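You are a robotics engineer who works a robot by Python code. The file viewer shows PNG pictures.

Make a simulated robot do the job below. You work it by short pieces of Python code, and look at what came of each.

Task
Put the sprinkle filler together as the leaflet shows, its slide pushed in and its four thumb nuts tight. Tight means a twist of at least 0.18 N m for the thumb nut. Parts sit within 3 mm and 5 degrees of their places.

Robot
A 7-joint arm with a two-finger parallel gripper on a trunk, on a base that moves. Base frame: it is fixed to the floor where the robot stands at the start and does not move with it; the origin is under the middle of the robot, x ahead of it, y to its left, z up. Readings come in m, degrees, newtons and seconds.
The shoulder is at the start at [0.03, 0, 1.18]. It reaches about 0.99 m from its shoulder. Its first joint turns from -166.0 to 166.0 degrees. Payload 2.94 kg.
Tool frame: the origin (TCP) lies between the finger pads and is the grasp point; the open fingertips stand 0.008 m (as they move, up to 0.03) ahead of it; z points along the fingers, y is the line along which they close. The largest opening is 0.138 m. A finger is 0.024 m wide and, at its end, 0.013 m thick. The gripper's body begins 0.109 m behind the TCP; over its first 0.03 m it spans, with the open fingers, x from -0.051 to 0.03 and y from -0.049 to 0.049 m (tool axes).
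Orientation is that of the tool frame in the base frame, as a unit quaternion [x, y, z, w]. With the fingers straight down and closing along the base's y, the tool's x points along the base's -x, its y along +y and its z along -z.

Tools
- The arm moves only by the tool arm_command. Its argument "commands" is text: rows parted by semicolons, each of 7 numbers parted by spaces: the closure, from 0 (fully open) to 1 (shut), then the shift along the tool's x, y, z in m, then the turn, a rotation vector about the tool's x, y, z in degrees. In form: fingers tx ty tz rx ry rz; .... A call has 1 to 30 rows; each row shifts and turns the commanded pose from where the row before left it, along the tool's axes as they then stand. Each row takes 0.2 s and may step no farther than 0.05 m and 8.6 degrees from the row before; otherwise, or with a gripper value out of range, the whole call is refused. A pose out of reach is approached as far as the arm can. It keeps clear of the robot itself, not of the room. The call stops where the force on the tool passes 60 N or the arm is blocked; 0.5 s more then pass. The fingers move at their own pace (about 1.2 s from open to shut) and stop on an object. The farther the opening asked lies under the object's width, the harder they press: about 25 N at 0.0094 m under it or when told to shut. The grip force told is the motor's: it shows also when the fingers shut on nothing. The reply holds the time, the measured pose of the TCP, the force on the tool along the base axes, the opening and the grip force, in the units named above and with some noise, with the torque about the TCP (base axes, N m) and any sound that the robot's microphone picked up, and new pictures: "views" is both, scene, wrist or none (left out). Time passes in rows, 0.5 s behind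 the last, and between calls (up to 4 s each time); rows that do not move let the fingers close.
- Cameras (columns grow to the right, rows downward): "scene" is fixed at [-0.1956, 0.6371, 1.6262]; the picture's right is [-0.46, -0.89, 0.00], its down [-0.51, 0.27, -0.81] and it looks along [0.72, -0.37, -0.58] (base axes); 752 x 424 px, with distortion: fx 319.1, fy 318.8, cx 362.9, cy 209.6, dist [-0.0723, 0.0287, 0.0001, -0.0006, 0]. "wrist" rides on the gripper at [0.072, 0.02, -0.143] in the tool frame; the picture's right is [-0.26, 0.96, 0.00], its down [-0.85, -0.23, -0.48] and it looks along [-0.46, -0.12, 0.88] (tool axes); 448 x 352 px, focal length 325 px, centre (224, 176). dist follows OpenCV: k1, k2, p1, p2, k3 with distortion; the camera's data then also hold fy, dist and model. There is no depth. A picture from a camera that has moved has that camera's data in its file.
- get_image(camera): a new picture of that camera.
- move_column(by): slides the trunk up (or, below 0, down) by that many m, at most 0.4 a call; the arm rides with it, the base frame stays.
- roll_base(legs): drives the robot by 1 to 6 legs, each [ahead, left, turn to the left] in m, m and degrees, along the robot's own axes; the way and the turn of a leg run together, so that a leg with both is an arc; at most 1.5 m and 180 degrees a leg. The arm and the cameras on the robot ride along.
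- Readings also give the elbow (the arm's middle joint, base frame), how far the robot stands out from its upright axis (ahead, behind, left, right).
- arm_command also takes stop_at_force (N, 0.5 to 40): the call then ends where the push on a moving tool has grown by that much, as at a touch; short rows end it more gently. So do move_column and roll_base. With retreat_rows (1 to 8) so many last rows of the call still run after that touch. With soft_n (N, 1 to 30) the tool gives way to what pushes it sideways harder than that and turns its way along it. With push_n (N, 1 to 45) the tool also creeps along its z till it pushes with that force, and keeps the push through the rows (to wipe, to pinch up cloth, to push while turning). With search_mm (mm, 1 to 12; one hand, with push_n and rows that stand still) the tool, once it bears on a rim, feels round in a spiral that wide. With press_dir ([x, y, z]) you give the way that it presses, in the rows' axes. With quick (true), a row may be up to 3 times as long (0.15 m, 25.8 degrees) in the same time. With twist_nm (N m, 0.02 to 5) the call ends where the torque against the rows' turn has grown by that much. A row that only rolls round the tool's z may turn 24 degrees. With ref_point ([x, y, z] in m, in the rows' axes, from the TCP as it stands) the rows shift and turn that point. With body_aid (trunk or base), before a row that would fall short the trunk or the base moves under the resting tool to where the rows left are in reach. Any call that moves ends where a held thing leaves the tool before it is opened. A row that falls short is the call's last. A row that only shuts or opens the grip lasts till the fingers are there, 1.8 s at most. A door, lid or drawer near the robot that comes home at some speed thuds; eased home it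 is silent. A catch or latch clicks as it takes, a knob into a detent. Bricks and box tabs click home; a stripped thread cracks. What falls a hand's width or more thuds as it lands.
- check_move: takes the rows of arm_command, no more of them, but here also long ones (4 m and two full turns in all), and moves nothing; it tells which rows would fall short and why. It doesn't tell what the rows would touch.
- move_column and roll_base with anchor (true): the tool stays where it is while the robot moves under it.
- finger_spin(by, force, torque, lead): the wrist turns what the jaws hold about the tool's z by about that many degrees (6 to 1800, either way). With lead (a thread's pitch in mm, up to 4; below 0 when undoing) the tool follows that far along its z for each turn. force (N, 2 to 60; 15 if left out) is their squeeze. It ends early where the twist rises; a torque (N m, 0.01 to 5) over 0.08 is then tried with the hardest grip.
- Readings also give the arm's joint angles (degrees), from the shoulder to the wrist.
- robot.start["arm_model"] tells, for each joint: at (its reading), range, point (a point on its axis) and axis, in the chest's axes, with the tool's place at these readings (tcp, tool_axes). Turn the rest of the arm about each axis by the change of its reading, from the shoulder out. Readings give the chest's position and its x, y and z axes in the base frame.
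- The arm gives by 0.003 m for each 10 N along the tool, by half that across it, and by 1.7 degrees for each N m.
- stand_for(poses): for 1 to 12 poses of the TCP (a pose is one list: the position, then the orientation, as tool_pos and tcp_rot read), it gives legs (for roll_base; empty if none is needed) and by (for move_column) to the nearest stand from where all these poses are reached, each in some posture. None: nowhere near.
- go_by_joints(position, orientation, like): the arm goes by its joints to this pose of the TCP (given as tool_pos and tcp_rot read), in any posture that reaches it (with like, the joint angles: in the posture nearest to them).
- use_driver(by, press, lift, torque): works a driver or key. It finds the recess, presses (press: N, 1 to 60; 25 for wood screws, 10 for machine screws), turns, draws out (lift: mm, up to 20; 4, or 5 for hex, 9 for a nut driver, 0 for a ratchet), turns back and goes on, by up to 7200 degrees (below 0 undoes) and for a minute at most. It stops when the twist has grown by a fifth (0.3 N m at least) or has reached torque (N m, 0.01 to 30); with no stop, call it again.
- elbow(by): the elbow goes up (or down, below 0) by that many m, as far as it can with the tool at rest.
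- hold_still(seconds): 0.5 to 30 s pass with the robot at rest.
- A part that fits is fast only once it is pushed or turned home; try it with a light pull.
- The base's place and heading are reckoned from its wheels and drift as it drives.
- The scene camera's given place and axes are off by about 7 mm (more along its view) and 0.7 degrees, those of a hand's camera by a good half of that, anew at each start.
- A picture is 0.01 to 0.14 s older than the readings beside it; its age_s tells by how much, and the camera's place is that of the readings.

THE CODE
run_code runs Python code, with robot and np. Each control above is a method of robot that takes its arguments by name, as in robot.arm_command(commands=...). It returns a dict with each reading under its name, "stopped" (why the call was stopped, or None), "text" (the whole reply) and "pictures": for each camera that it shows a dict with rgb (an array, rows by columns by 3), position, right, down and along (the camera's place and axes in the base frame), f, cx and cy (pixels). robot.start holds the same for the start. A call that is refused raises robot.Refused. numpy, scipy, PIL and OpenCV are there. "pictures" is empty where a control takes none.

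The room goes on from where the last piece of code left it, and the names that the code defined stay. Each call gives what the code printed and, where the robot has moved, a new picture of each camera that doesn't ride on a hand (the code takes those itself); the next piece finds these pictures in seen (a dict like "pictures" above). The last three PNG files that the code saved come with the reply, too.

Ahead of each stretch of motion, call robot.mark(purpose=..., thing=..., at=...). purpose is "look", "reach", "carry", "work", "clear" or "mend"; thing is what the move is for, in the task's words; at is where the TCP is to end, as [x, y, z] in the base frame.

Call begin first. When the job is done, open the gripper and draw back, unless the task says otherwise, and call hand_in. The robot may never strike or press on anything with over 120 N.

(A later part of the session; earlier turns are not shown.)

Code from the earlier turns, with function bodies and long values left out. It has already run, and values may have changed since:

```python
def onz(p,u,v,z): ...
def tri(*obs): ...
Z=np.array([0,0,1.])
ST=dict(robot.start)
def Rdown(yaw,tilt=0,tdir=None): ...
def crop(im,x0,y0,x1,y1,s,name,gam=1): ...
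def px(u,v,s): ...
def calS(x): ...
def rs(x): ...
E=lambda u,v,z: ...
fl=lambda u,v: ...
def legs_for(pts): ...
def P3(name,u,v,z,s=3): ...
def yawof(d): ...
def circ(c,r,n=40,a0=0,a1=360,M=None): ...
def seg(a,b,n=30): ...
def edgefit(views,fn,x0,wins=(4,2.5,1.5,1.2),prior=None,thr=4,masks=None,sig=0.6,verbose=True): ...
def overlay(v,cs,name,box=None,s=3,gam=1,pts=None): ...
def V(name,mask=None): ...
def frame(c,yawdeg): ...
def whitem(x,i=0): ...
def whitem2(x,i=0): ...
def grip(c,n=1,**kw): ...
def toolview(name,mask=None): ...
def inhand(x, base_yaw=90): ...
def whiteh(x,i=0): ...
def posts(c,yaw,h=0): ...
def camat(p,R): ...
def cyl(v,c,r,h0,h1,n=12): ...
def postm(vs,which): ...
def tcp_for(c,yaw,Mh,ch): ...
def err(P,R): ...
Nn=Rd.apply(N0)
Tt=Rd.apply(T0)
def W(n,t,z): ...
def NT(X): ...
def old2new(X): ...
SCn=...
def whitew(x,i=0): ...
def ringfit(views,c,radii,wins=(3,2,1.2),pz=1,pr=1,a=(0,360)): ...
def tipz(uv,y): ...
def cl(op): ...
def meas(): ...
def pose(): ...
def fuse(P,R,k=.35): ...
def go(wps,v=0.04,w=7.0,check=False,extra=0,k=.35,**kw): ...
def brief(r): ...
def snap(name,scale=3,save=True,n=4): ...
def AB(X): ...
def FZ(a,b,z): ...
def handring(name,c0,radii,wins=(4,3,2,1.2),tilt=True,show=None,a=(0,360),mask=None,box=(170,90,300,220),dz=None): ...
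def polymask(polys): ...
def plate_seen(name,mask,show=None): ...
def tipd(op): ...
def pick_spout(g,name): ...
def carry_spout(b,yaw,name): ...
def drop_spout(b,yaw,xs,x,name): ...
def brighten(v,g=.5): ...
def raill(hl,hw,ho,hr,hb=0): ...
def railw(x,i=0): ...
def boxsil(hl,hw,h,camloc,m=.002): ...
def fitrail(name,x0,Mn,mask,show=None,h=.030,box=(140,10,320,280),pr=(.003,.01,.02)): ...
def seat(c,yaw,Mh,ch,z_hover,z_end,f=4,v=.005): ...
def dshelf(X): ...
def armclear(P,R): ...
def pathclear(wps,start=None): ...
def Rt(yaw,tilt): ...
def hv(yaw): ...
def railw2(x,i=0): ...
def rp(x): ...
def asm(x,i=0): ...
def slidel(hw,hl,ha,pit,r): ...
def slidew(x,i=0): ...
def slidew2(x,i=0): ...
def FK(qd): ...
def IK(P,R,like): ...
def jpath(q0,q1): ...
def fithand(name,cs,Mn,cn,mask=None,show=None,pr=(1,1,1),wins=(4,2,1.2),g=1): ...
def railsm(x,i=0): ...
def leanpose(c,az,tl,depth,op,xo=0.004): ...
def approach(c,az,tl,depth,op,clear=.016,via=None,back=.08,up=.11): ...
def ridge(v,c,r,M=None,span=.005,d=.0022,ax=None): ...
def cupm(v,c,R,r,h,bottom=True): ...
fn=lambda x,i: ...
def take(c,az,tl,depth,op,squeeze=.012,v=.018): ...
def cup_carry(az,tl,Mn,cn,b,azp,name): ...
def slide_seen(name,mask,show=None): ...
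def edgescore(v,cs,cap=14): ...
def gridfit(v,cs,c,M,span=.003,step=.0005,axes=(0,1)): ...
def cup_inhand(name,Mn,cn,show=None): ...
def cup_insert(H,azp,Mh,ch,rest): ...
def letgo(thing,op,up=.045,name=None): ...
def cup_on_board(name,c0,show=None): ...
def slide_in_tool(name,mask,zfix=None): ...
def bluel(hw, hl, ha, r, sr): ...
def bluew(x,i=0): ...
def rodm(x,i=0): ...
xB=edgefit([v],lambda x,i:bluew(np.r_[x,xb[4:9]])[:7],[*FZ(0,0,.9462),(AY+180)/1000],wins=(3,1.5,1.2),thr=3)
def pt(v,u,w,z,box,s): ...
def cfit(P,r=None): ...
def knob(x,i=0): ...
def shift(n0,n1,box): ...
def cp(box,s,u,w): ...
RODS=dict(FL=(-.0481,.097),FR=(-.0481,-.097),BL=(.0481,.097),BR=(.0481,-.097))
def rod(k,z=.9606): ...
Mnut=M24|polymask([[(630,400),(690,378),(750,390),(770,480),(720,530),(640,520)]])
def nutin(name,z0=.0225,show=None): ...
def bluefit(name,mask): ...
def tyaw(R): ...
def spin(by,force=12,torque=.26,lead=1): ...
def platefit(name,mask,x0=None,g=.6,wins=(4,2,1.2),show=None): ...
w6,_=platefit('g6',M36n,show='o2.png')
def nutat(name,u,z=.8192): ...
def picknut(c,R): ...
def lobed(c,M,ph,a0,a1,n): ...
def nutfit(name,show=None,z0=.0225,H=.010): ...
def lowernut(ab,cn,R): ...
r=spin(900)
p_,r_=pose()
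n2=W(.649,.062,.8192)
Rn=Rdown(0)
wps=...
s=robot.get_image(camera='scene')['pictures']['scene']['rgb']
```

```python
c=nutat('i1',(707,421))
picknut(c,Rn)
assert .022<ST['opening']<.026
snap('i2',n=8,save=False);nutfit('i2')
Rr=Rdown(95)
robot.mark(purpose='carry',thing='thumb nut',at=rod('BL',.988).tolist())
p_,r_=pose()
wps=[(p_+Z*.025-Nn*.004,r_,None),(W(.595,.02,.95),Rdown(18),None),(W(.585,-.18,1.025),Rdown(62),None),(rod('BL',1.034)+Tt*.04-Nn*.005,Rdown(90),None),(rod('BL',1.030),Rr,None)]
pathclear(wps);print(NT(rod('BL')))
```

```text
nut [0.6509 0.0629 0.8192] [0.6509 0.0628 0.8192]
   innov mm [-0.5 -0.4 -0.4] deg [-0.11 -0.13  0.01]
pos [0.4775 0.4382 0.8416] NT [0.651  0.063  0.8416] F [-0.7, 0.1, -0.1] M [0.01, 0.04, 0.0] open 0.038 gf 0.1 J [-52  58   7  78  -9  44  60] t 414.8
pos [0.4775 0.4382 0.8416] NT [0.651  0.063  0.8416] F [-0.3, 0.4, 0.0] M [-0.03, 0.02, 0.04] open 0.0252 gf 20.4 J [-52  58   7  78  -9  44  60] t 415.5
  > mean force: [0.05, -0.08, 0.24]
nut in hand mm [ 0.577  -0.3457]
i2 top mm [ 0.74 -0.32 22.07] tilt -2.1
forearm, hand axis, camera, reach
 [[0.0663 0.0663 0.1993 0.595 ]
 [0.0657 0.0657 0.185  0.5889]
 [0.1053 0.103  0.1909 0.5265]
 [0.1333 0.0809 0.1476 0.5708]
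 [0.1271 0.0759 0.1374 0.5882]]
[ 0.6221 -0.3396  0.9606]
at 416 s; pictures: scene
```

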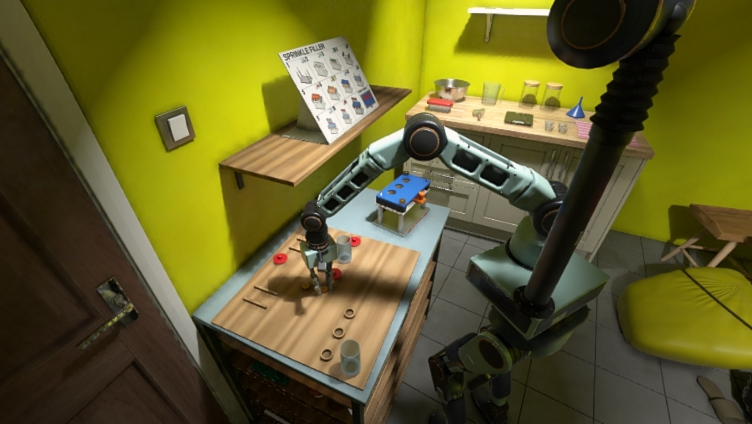

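```python
Rr=Rdown(112)
wps=[(p_+Z*.025-Nn*.004,r_,None),(W(.595,.02,.95),Rdown(22),None),(W(.585,-.18,1.025),Rdown(72),None),(rod('BL',1.034)+Tt*.04-Nn*.005,Rdown(105),None),(rod('BL',1.030),Rr,None)]
go(wps,v=.04,w=8)
snap('i3',n=12)
overlay(V('i3'),[circ(rod(k,.9612),.003,12) for k in RODS],'o1.png',box=(190,90,280,190),s=10,gam=.6)
xn=nutfit('i3');xg=bluefit('i3',Mnut)
```

```text
innov mm [-0.4 -0.6  0.1] deg [-0.09  0.04 -0.07]
pos [0.694  0.0975 1.03  ] NT [ 0.6219 -0.3397  1.03  ] F [0.1, -0.2, -0.1] M [-0.01, 0.04, -0.02] open 0.0252 gf 20.1 J [  5  43  33  80 -24  64 -82] t 419.1
nut in hand mm [ 0.6357 -0.512 ]
i3 top mm [ 0.28 -0.51 23.25] tilt -1.0
fit [ 0.6951 -0.0087  0.9491  0.2062] n [89] med 0.18
blue [0.0025 0.0009 0.9491] 26.170736484914613
at 419 s; pictures: scene, i3.png, o1.png
```

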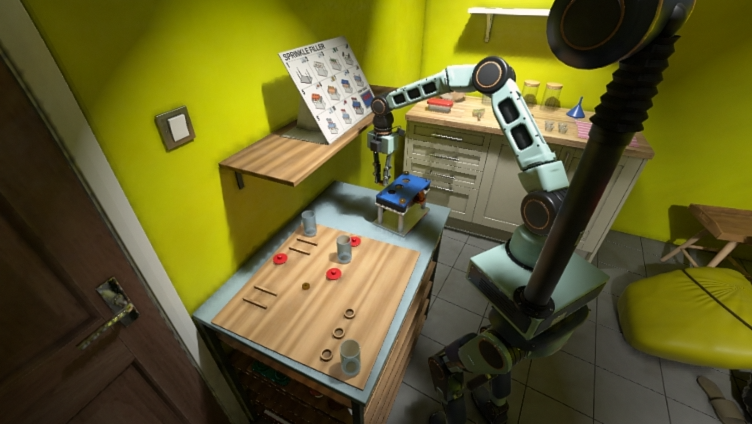

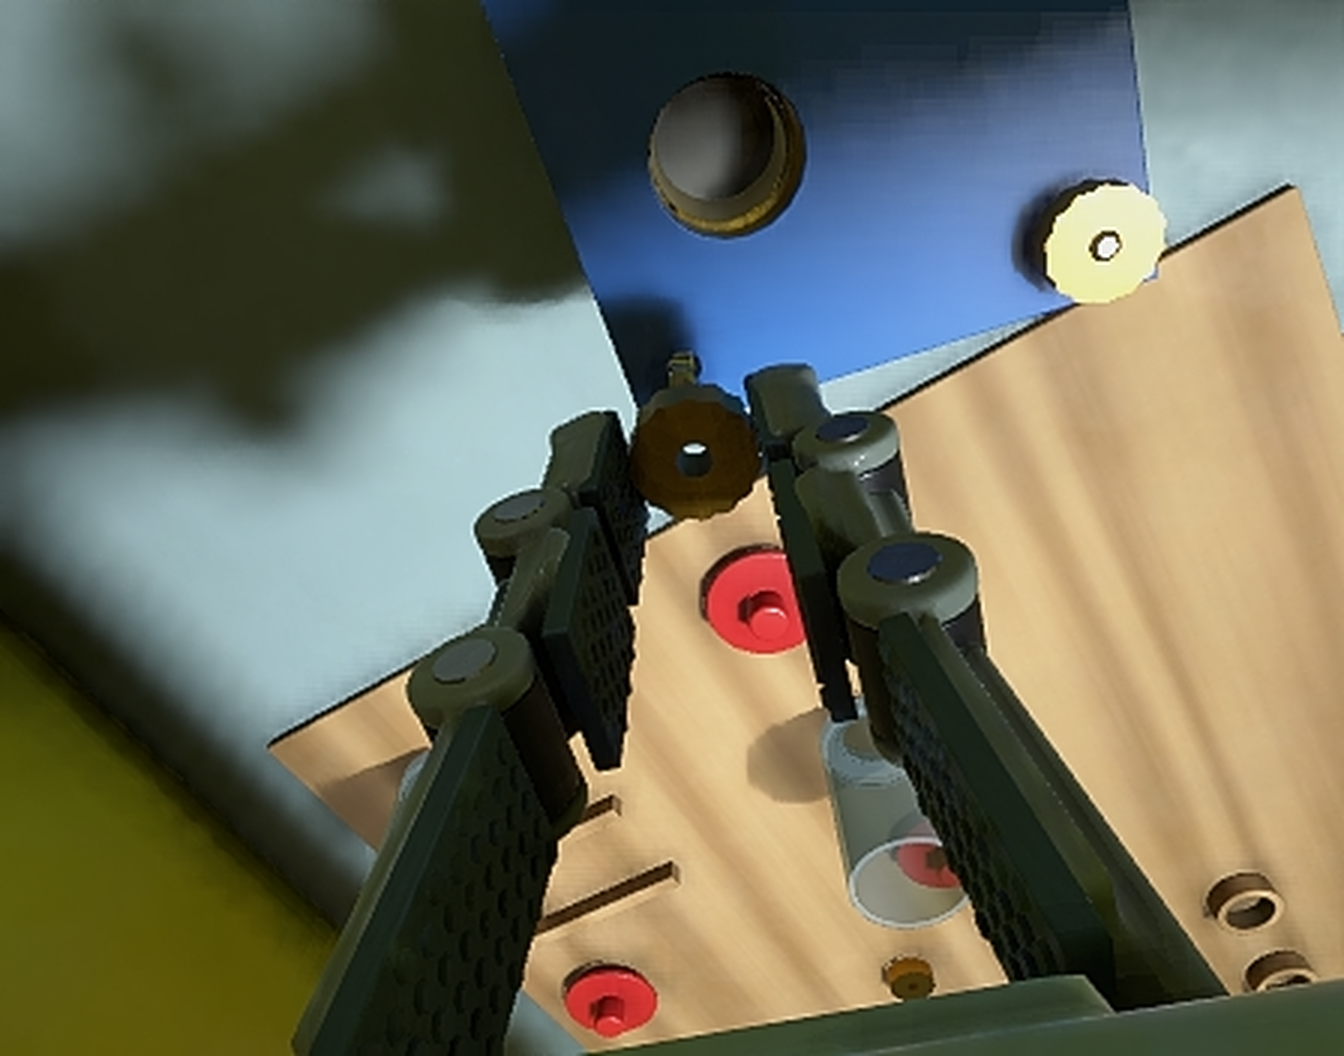

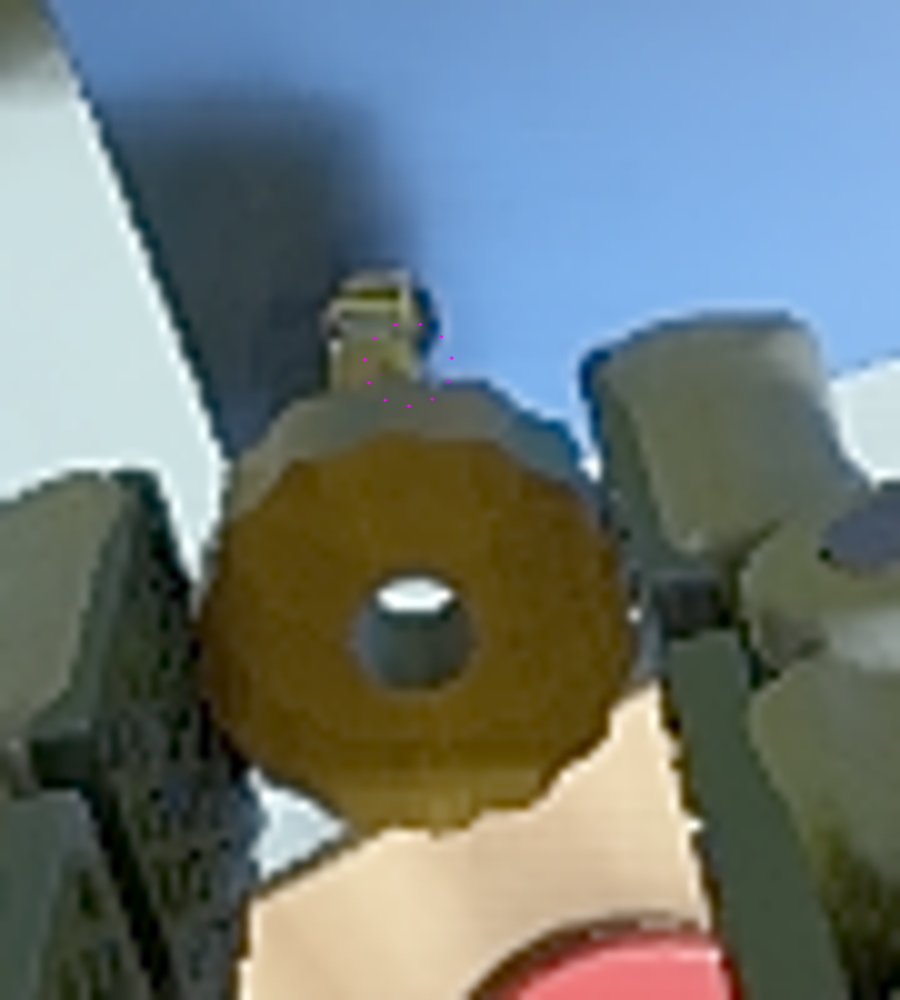

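```python
v=V('i3')
Mi=Mnut|polymask([[(1010,170),(1170,170),(1170,310),(1010,320)]])
w,x=platefit('i3',Mi,show='o2.png',wins=(5,3,1.5,1.2))
for z in(.9478,.9491):print(z,'hole',AB(pt(v,381,320,z,(190,90),10)),'tip',AB(pt(v,376,389,z+.0135,(190,90),10)),'FL nut',AB(P3('i3',1105,245,z+.012)),'big hole',AB(P3('i3',727,154,z)))
print('plate frame: FL nut',AB(onz(w,*px(1105,245,3),.9598)),'hole',AB(pt(w,381,320,.9478,(190,90),10)))
print('lid3',NT(P3('i3',767,618,.831)),'n1',NT(P3('i3',912,983,.8192)),'lid1',NT(P3('i3',608,1020,.831)))
overlay(v,[circ(FZ(.0505,.098,z),.003,16) for z in(.9485,.962)],'o1.png',box=(212,108,244,140),s=28,gam=.6)
```

```text
i3 plate shift [1.67 2.24 0.61] turn [ 0.   -0.32  0.16]
0.9478 hole [0.0502 0.0979 0.9478] tip [0.0507 0.098  0.9613] FL nut [-0.0453  0.0975  0.9598] big hole [0.026  0.0553 0.9478]
0.9491 hole [0.0501 0.0974 0.9491] tip [0.0506 0.0975 0.9626] FL nut [-0.0449  0.097   0.9611] big hole [0.026  0.0551 0.9491]
plate frame: FL nut [-0.0474  0.0962  0.9598] hole [0.0479 0.0962 0.9478]
lid3 [ 0.6672 -0.189   0.831 ] n1 [0.7101 0.0757 0.8192] lid1 [0.8646 0.0059 0.831 ]
at 419 s; pictures: o2.png, o1.png
```

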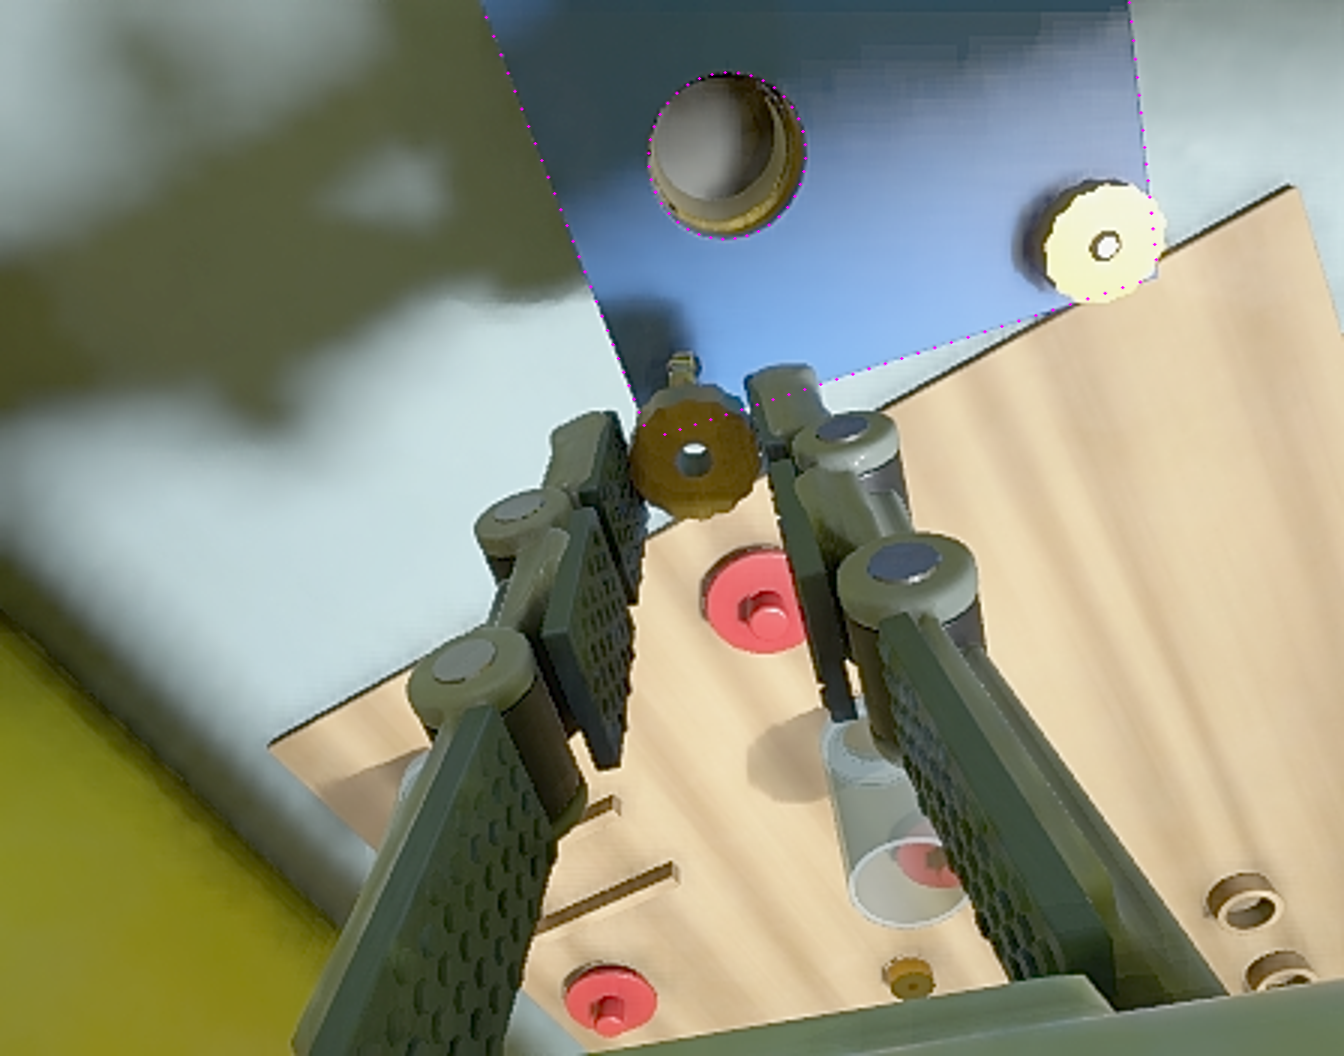

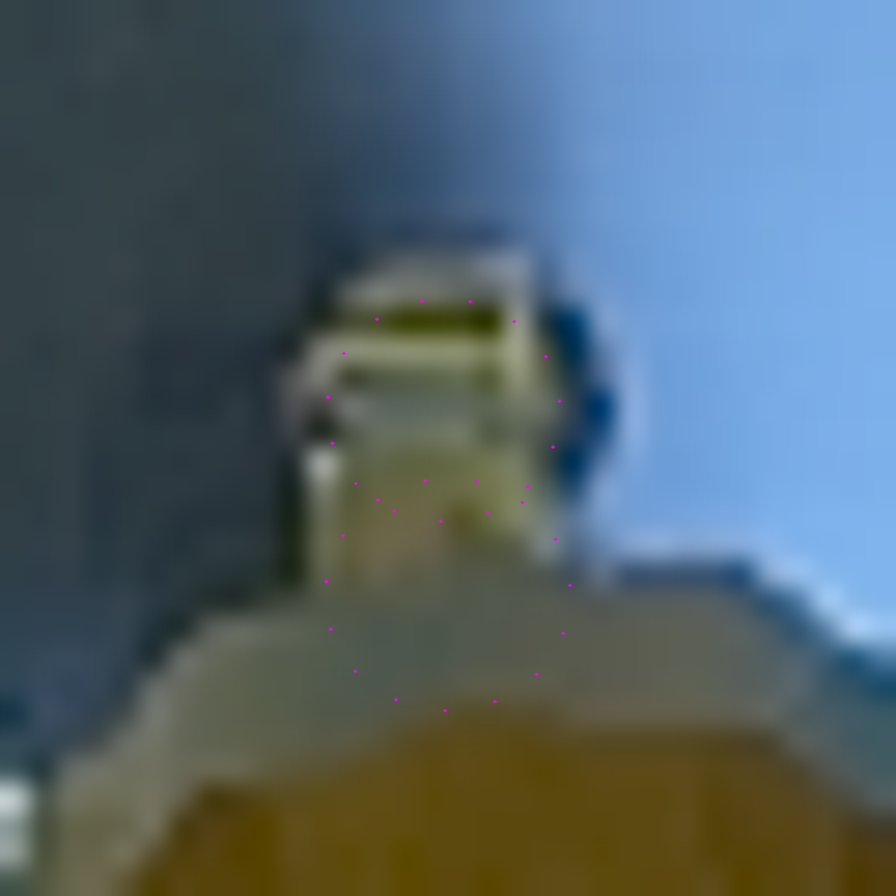

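```python
r=lowernut((.0508,.0977),np.array([.0006,-.0005,.0225]),Rr)
snap('i4',n=8)
overlay(V('i4'),[],'o1.png',box=(190,90,280,190),s=10,gam=.6);nutin('i4')
```

```text
innov mm [-0.4  0.9 -0.6] deg [-0.17 -0.02 -0.2 ]
pos [0.6956 0.0998 0.9975] NT [ 0.6246 -0.3387  0.9975] F [-0.5, 0.7, -1.2] M [0.01, 0.0, -0.01] open 0.0252 gf 20.0 J [  4  45  32  81 -25  61 -80] t 419.9
   innov mm [-0.6 -2.4 -0. ] deg [-0.23 -0.07 -0.24]
pos [0.6956 0.0998 0.9874] NT [ 0.6246 -0.3387  0.9874] F [0.4, -0.7, 0.0] M [-0.03, 0.02, -0.01] open 0.0249 gf 19.6 J [  4  46  31  82 -26  60 -80] t 421.7
  > stopped in row 6: the force on the tool changed by as much as was asked; the commanded pose now lies on the row's line, as far along as the tool got
nut in hand mm [ 1.1805 -0.2589]
at 422 s; pictures: scene, i4.png, o1.png
```

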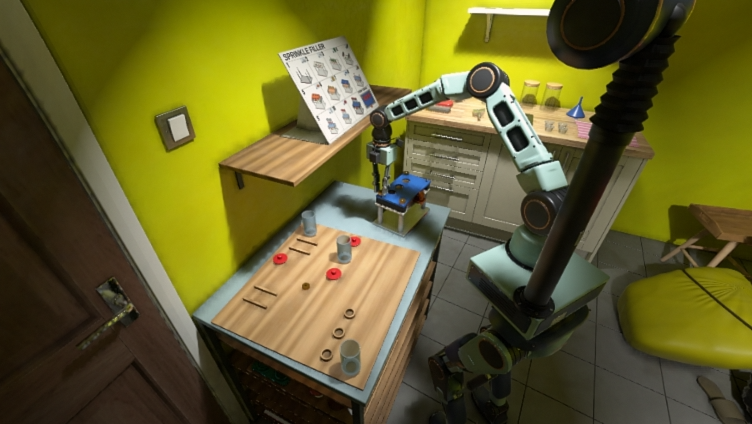

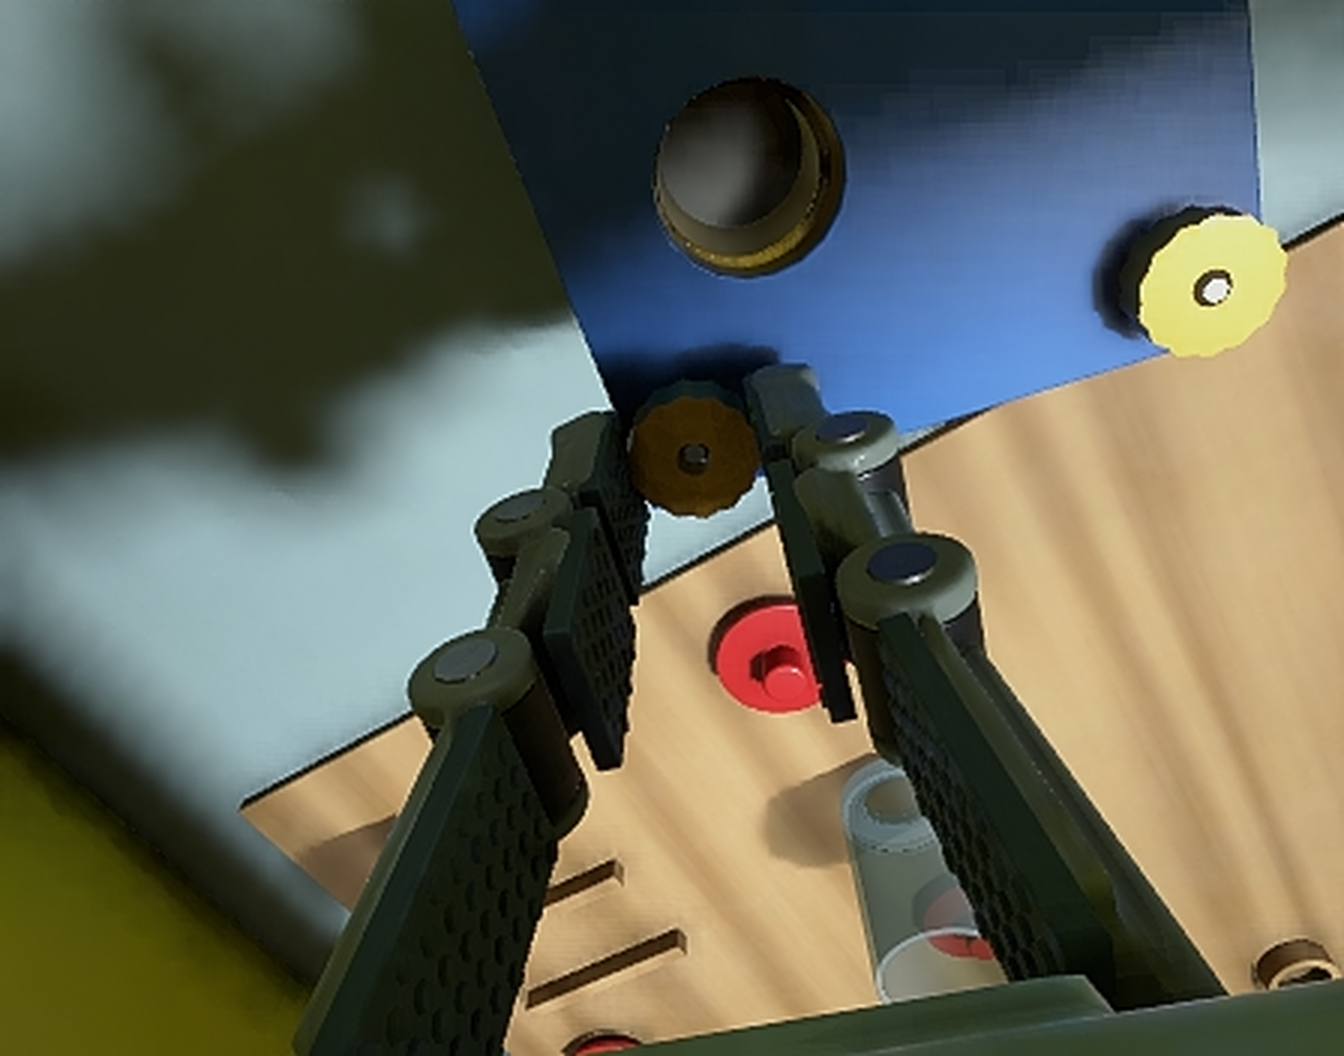

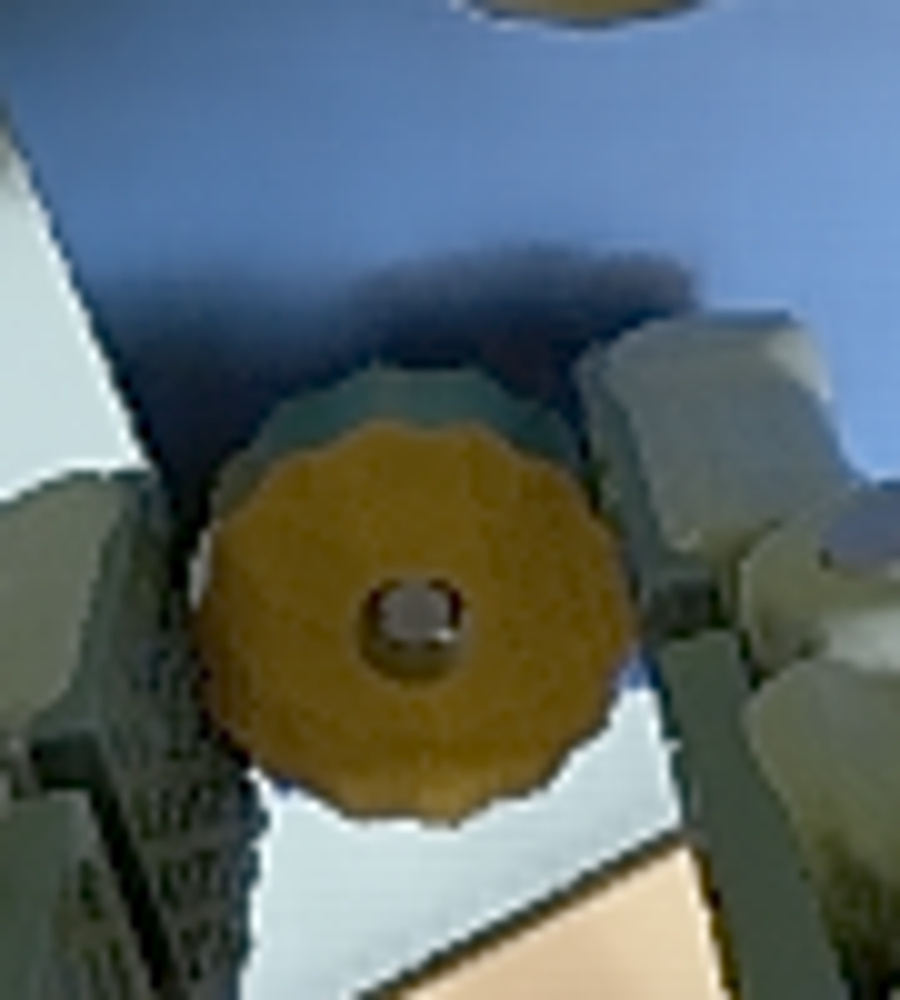

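```python
Mi=Mnut|polymask([[(1090,200),(1295,200),(1295,365),(1090,365)]])
wi,x=platefit('i4',Mi,wins=(5,3,1.5,1.2))
X,e=tri((wi,*px(1212,288,3)),(w6,*cp((190,90),10,418,643)),(w,*px(1105,245,3)));print('FL nut top',AB(X),e,'over plate',X[2]-xB[2])
overlay(wi,[circ(np.r_[X[:2],z],.0122,56) for z in(X[2],xB[2])],'o1.png',box=(360,55,440,130),s=12,gam=.45)
overlay(wi,[],'o2.png',box=(360,55,440,130),s=12,gam=.45)
```

```text
i4 plate shift [1.53 2.51 0.04] turn [ 0.1  -0.3   0.12]
FL nut top [-0.0474  0.0962  0.9598] [0.0001, 0.0001, 0.0] over plate 0.012014882581941833
at 422 s; pictures: o1.png, o2.png
```

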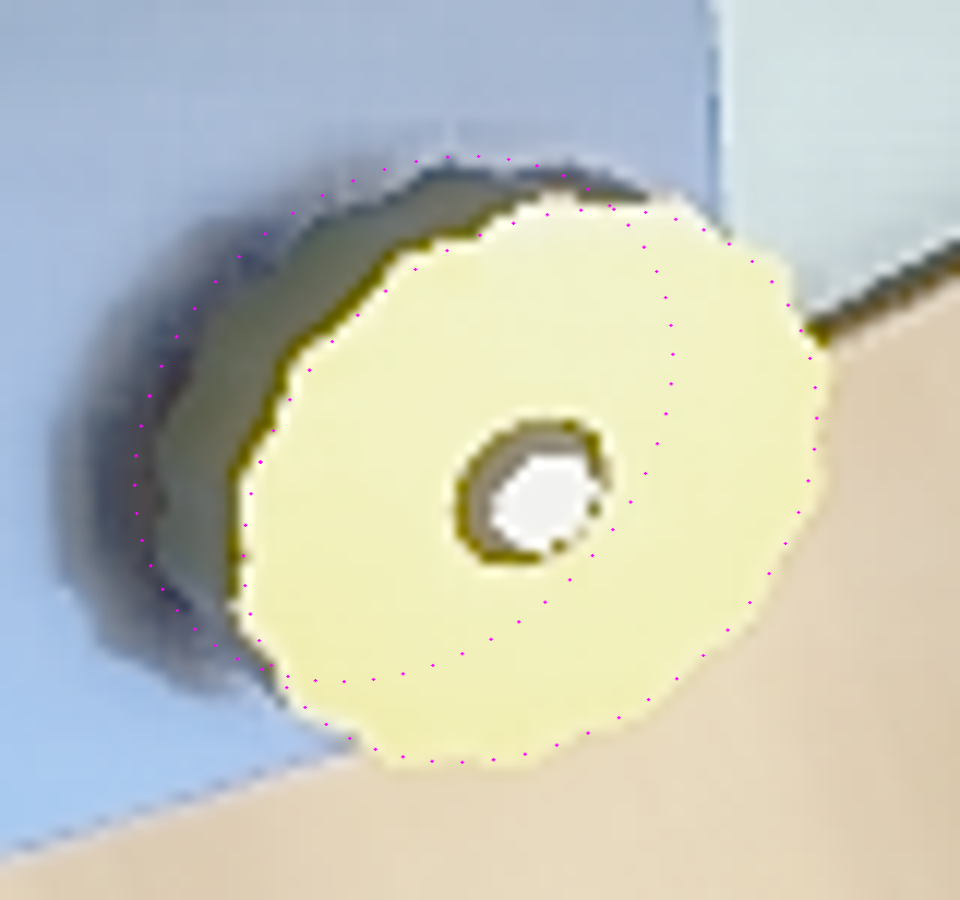

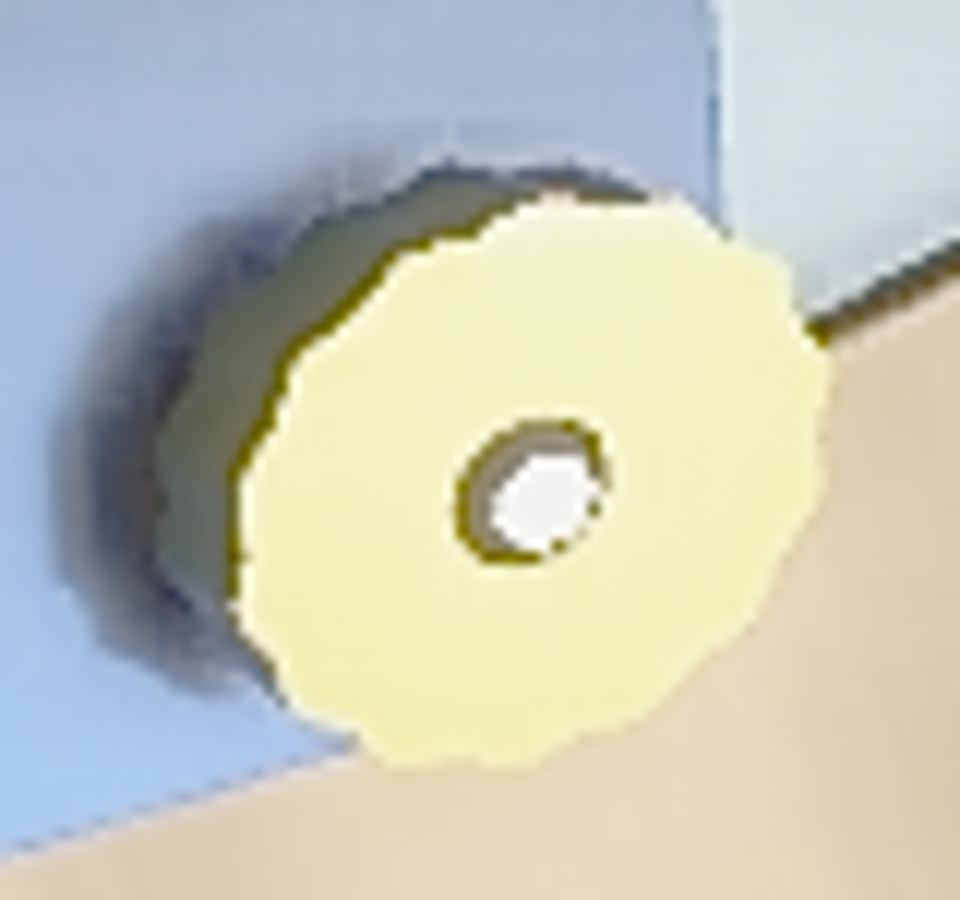

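```python
robot.mark(purpose='work',thing='thumb nut',at=rod('BL',.9825).tolist())
p_,r_=pose()
grip(cl(.031));go([(p_+r_.apply([.0011,0,.0003]),r_,None)],v=.005,k=0)
def tighten():
    for i in range(3):
        r=spin(1800 if i==0 else 720)
        if r['stopped'] or 'stopped' in r['text']:break
    return r
r=spin(1800)
snap('i5',n=12)
overlay(V('i5'),[],'o1.png',box=(190,90,280,190),s=10,gam=.6)
```

```text
pos [0.6956 0.0998 0.9874] NT [ 0.6246 -0.3387  0.9874] F [0.4, 0.0, 0.2] M [-0.01, -0.02, 0.04] open 0.031 gf 0.1 J [  4  46  32  82 -26  59 -80] t 422.2
  > mean force: [0.07, -0.06, -0.07]
   innov mm [-0.6 -0.4  0.1] deg [ 0.27 -0.25 -0.22]
pos [0.696  0.0988 0.9871] NT [ 0.6243 -0.3398  0.9871] F [0.2, 0.2, 1.2] M [-0.04, -0.01, 0.01] open 0.031 gf 0.3 J [  4  46  32  82 -26  59 -81] t 422.7
pos [0.6954 0.0975 0.9836] NT [ 0.623  -0.3405  0.9836] F [-0.1, 0.2, -0.5] M [0.02, 0.0, 0.01] open 0.038 gf 0.1 J [-38  47 -34  82  29  59 163] t 490.1
  > mean force: [0.26, 0.02, -0.23]
  > fingers rolled: 1360.0
  > strokes: 8
[0.0491 0.0964 0.9836] yaw -168.330258108454 [ 0.0073  0.0093 -0.9999]
at 490 s; pictures: scene, i5.png, o1.png
```

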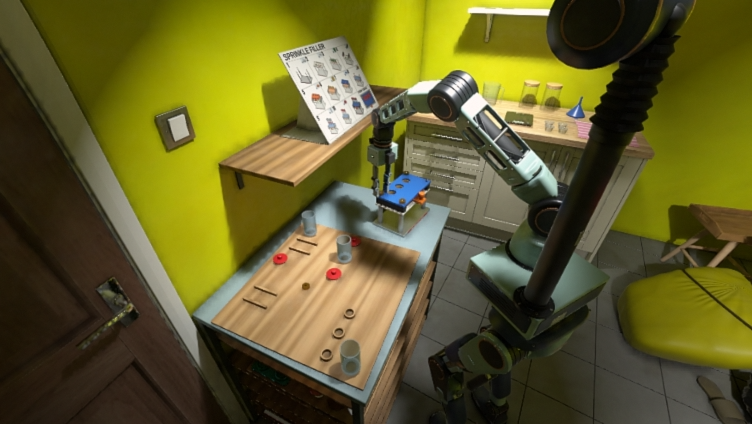

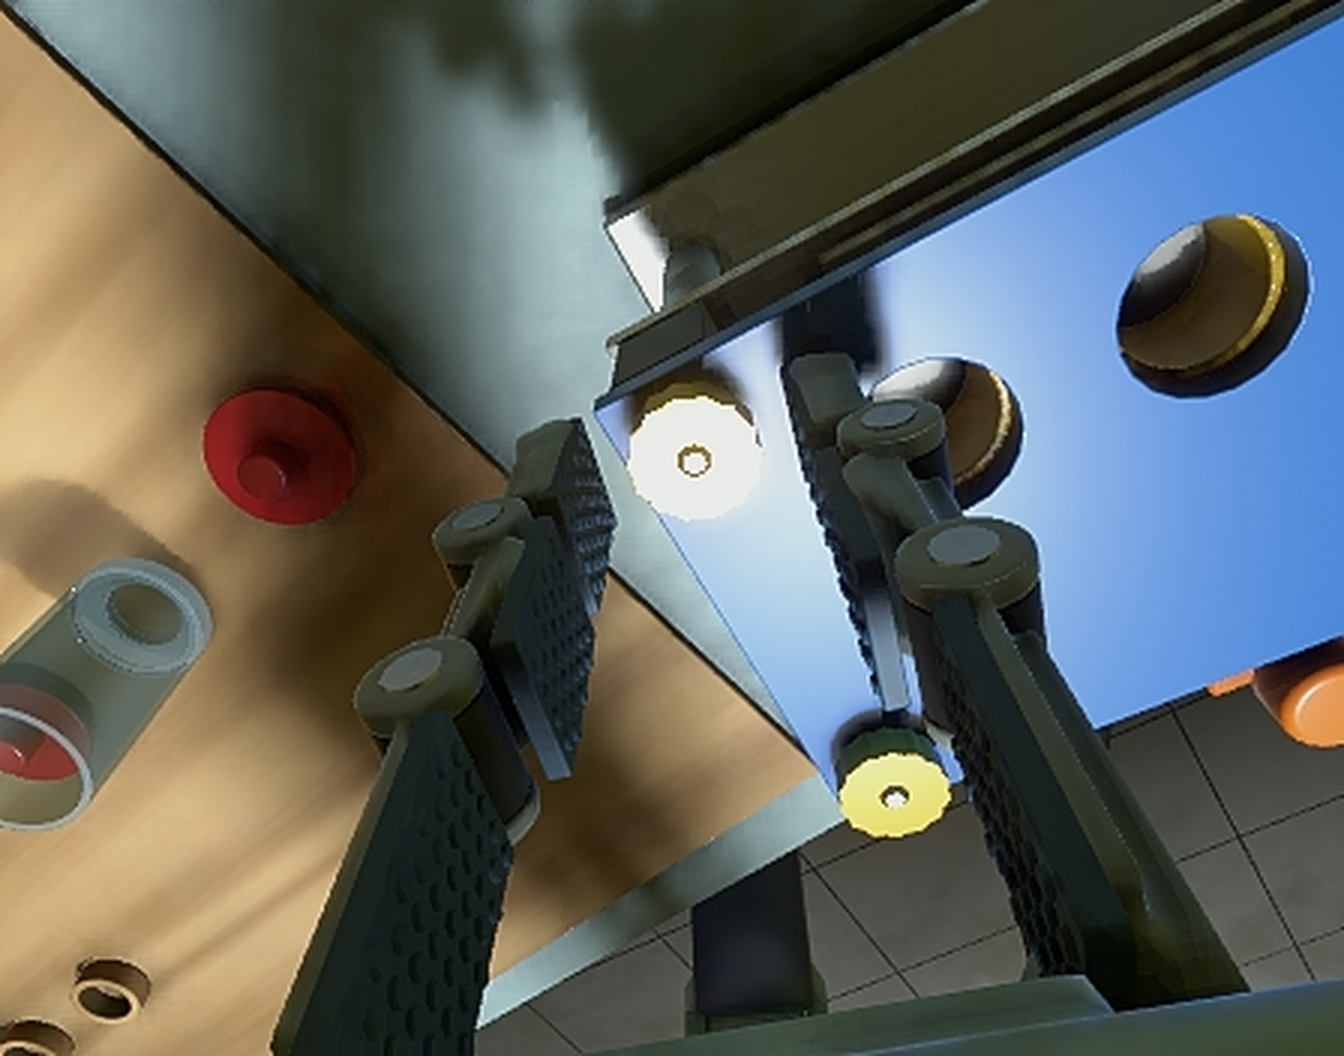

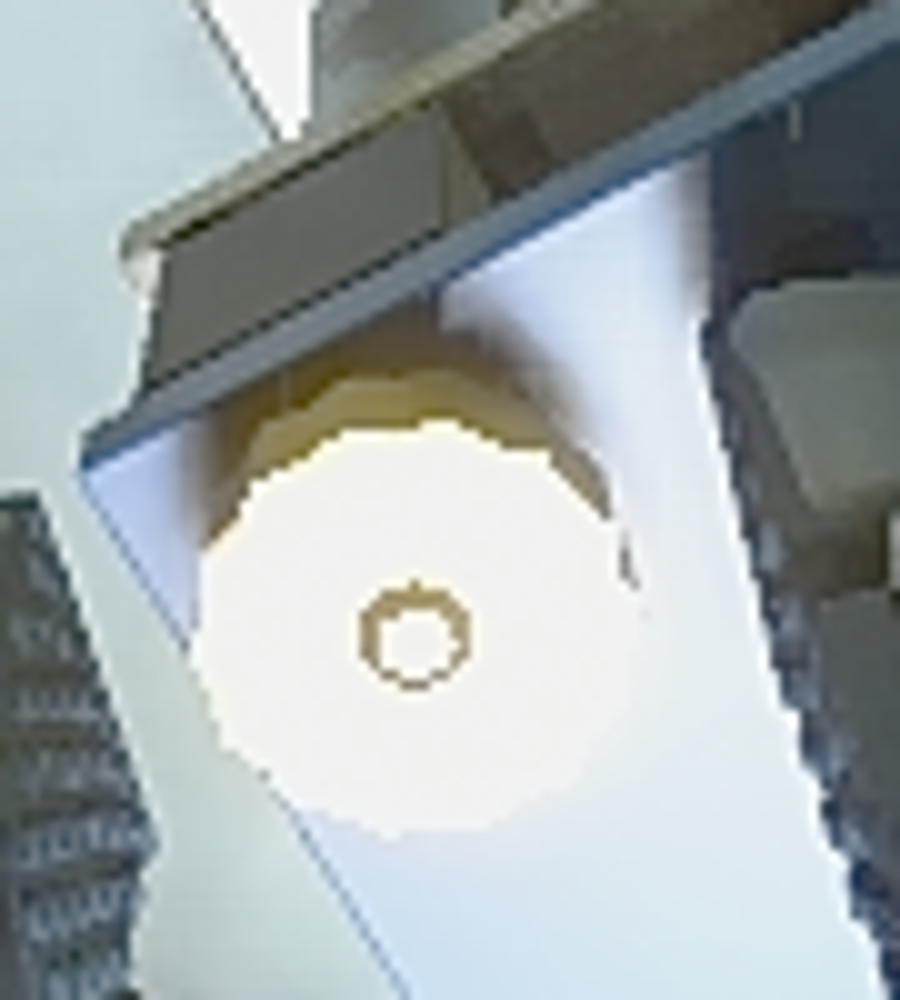

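```python
r=spin(720)
snap('i6',n=12)
overlay(V('i6'),[],'o1.png',box=(190,90,280,190),s=10,gam=.6)
overlay(V('i5'),[],'o2.png',box=(268,225,328,290),s=14,gam=.5)
```

```text
pos [0.6952 0.0977 0.9842] NT [ 0.623  -0.3402  0.9842] F [0.6, 0.4, -0.4] M [0.02, 0.02, -0.02] open 0.0374 gf 0.2 J [-23  42 -12  83  10  55  72] t 511.8
  > mean force: [-0.06, -0.12, -0.07]
  > fingers rolled: 125.0
  > strokes: 3
  > stopped: the twist at the wrist rose to the torque asked for
[0.049  0.0966 0.9842] yaw -64.62139770296326 [ 0.0076  0.0112 -0.9999]
at 512 s; pictures: scene, i6.png, o1.png, o2.png
```

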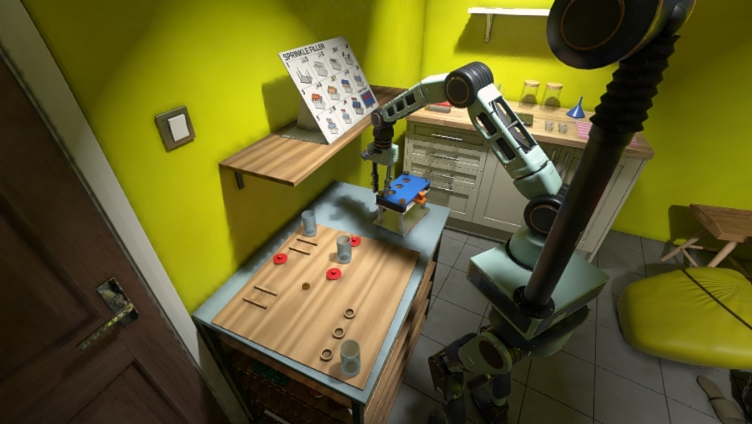

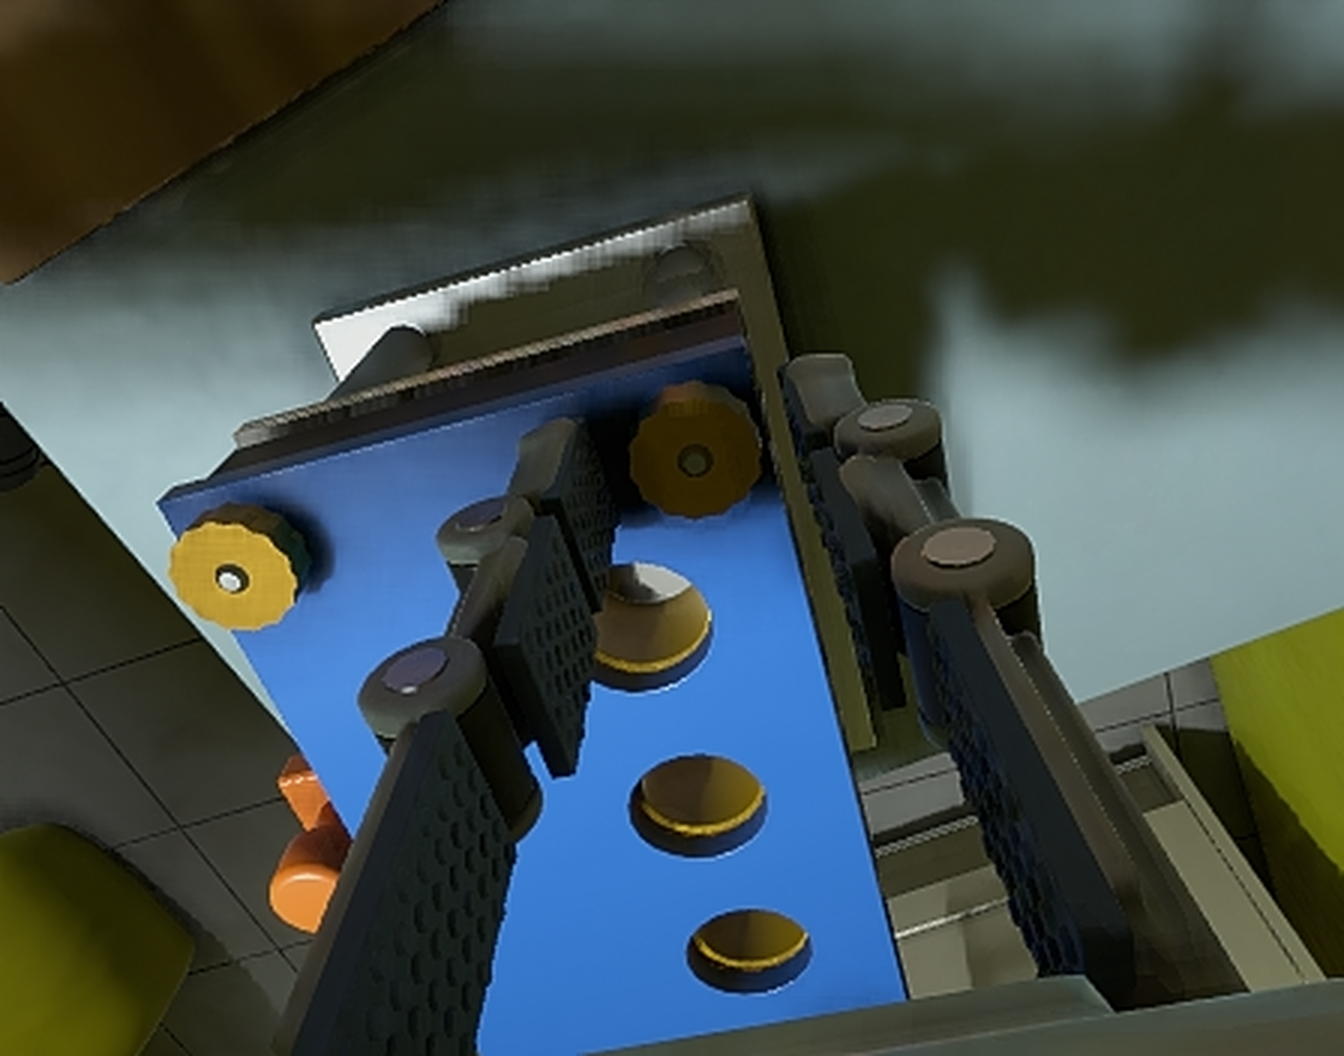

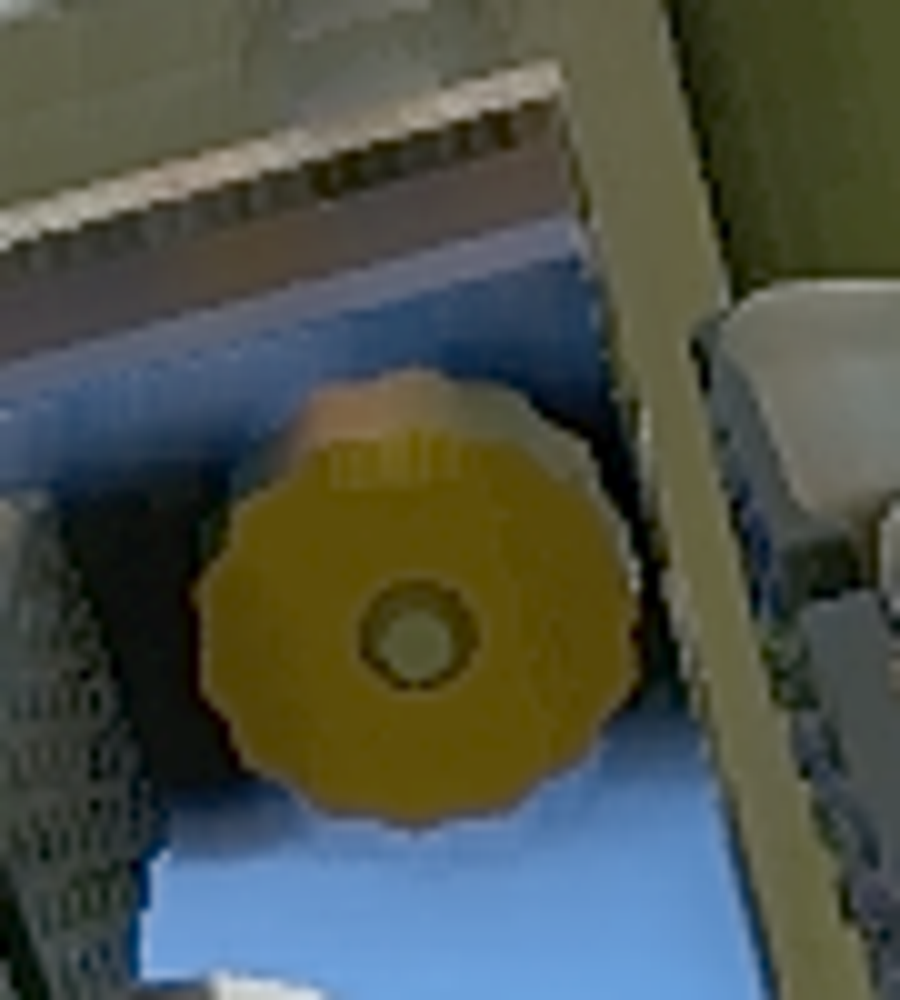

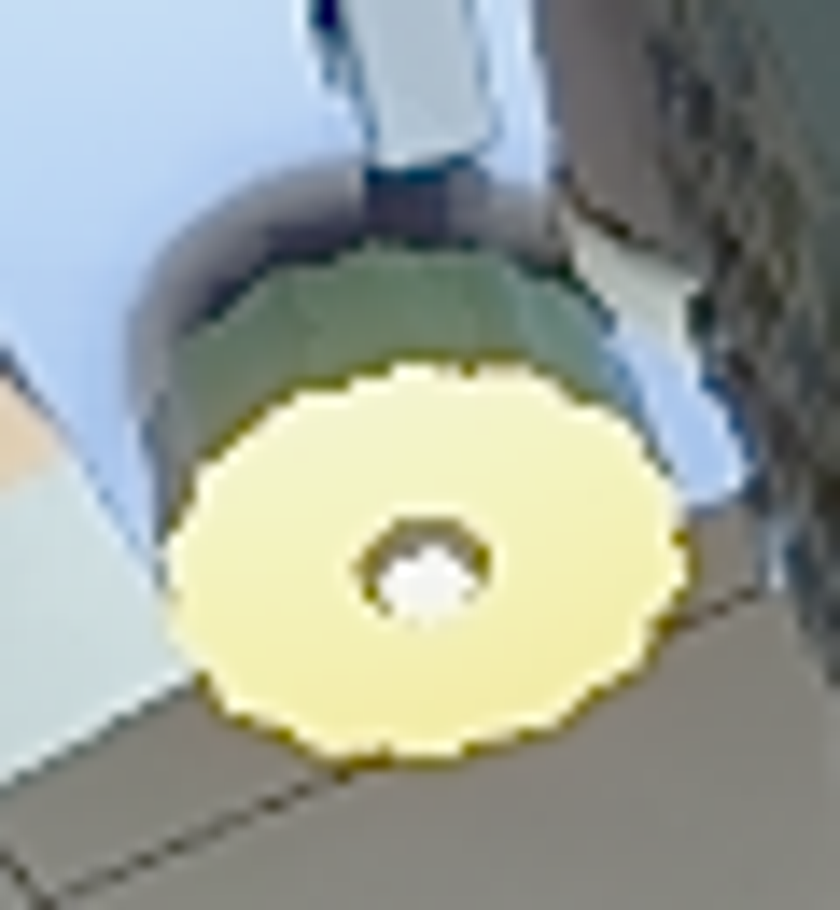

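```python
p_,r_=pose();n1=W(.7105,.076,.8192)
Rn=Rdown(40);d=hv(54)
wps=[(p_+Z*.022-Nn*.002,r_,cl(.044)),(W(.585,-.22,1.005),Rdown(-42),None),(W(.585,-.03,.955),Rdown(5),None),(n1-d*.075+Z*.062,Rdown(34),None),(n1-d*.022+Z*.032,Rn,None)]
pathclear(wps+[(n1+Z*.0225,Rn,None)])
q=IK(n1+Z*.0225,Rn,[-52,60,5,65,-5,55,15]);print(q);pts=FK(q)[2];print([NT(x) for x in pts]);print(min(dshelf(x) for x in seg(pts[3],pts[5],100)))
overlay(dict(SCn,rgb=s),[np.array([W(.698,.064,1.181),W(.698,.064,1.2),W(.698,0,1.181),W(.698,0,1.2),W(.8,.064,1.181),W(.8,.064,1.2)])],'o1.png',box=(240,140,340,220),s=10)
```

```text
forearm, hand axis, camera, reach
 [[0.0965 0.0775 0.0451 0.5803]
 [0.1122 0.0793 0.0451 0.5803]
 [0.1162 0.113  0.1114 0.5143]
 [0.0653 0.0653 0.187  0.5774]
 [0.0524 0.054  0.1951 0.6324]
 [0.0514 0.0587 0.1951 0.6553]]
[-53.6692  67.605    4.5268  57.341   -5.0969  55.2235  16.6124]
[array([ 0.0884, -0.1207,  1.0397]), array([ 0.0884, -0.1207,  1.1797]), array([ 0.1847, -0.0942,  1.2208]), array([ 0.4211, -0.0262,  1.2853]), array([0.5268, 0.009 , 1.2495]), array([0.7105, 0.0761, 1.1137]), array([0.7105, 0.076 , 1.0437])]
0.05151909783079593
at 512 s; pictures: o1.png
```

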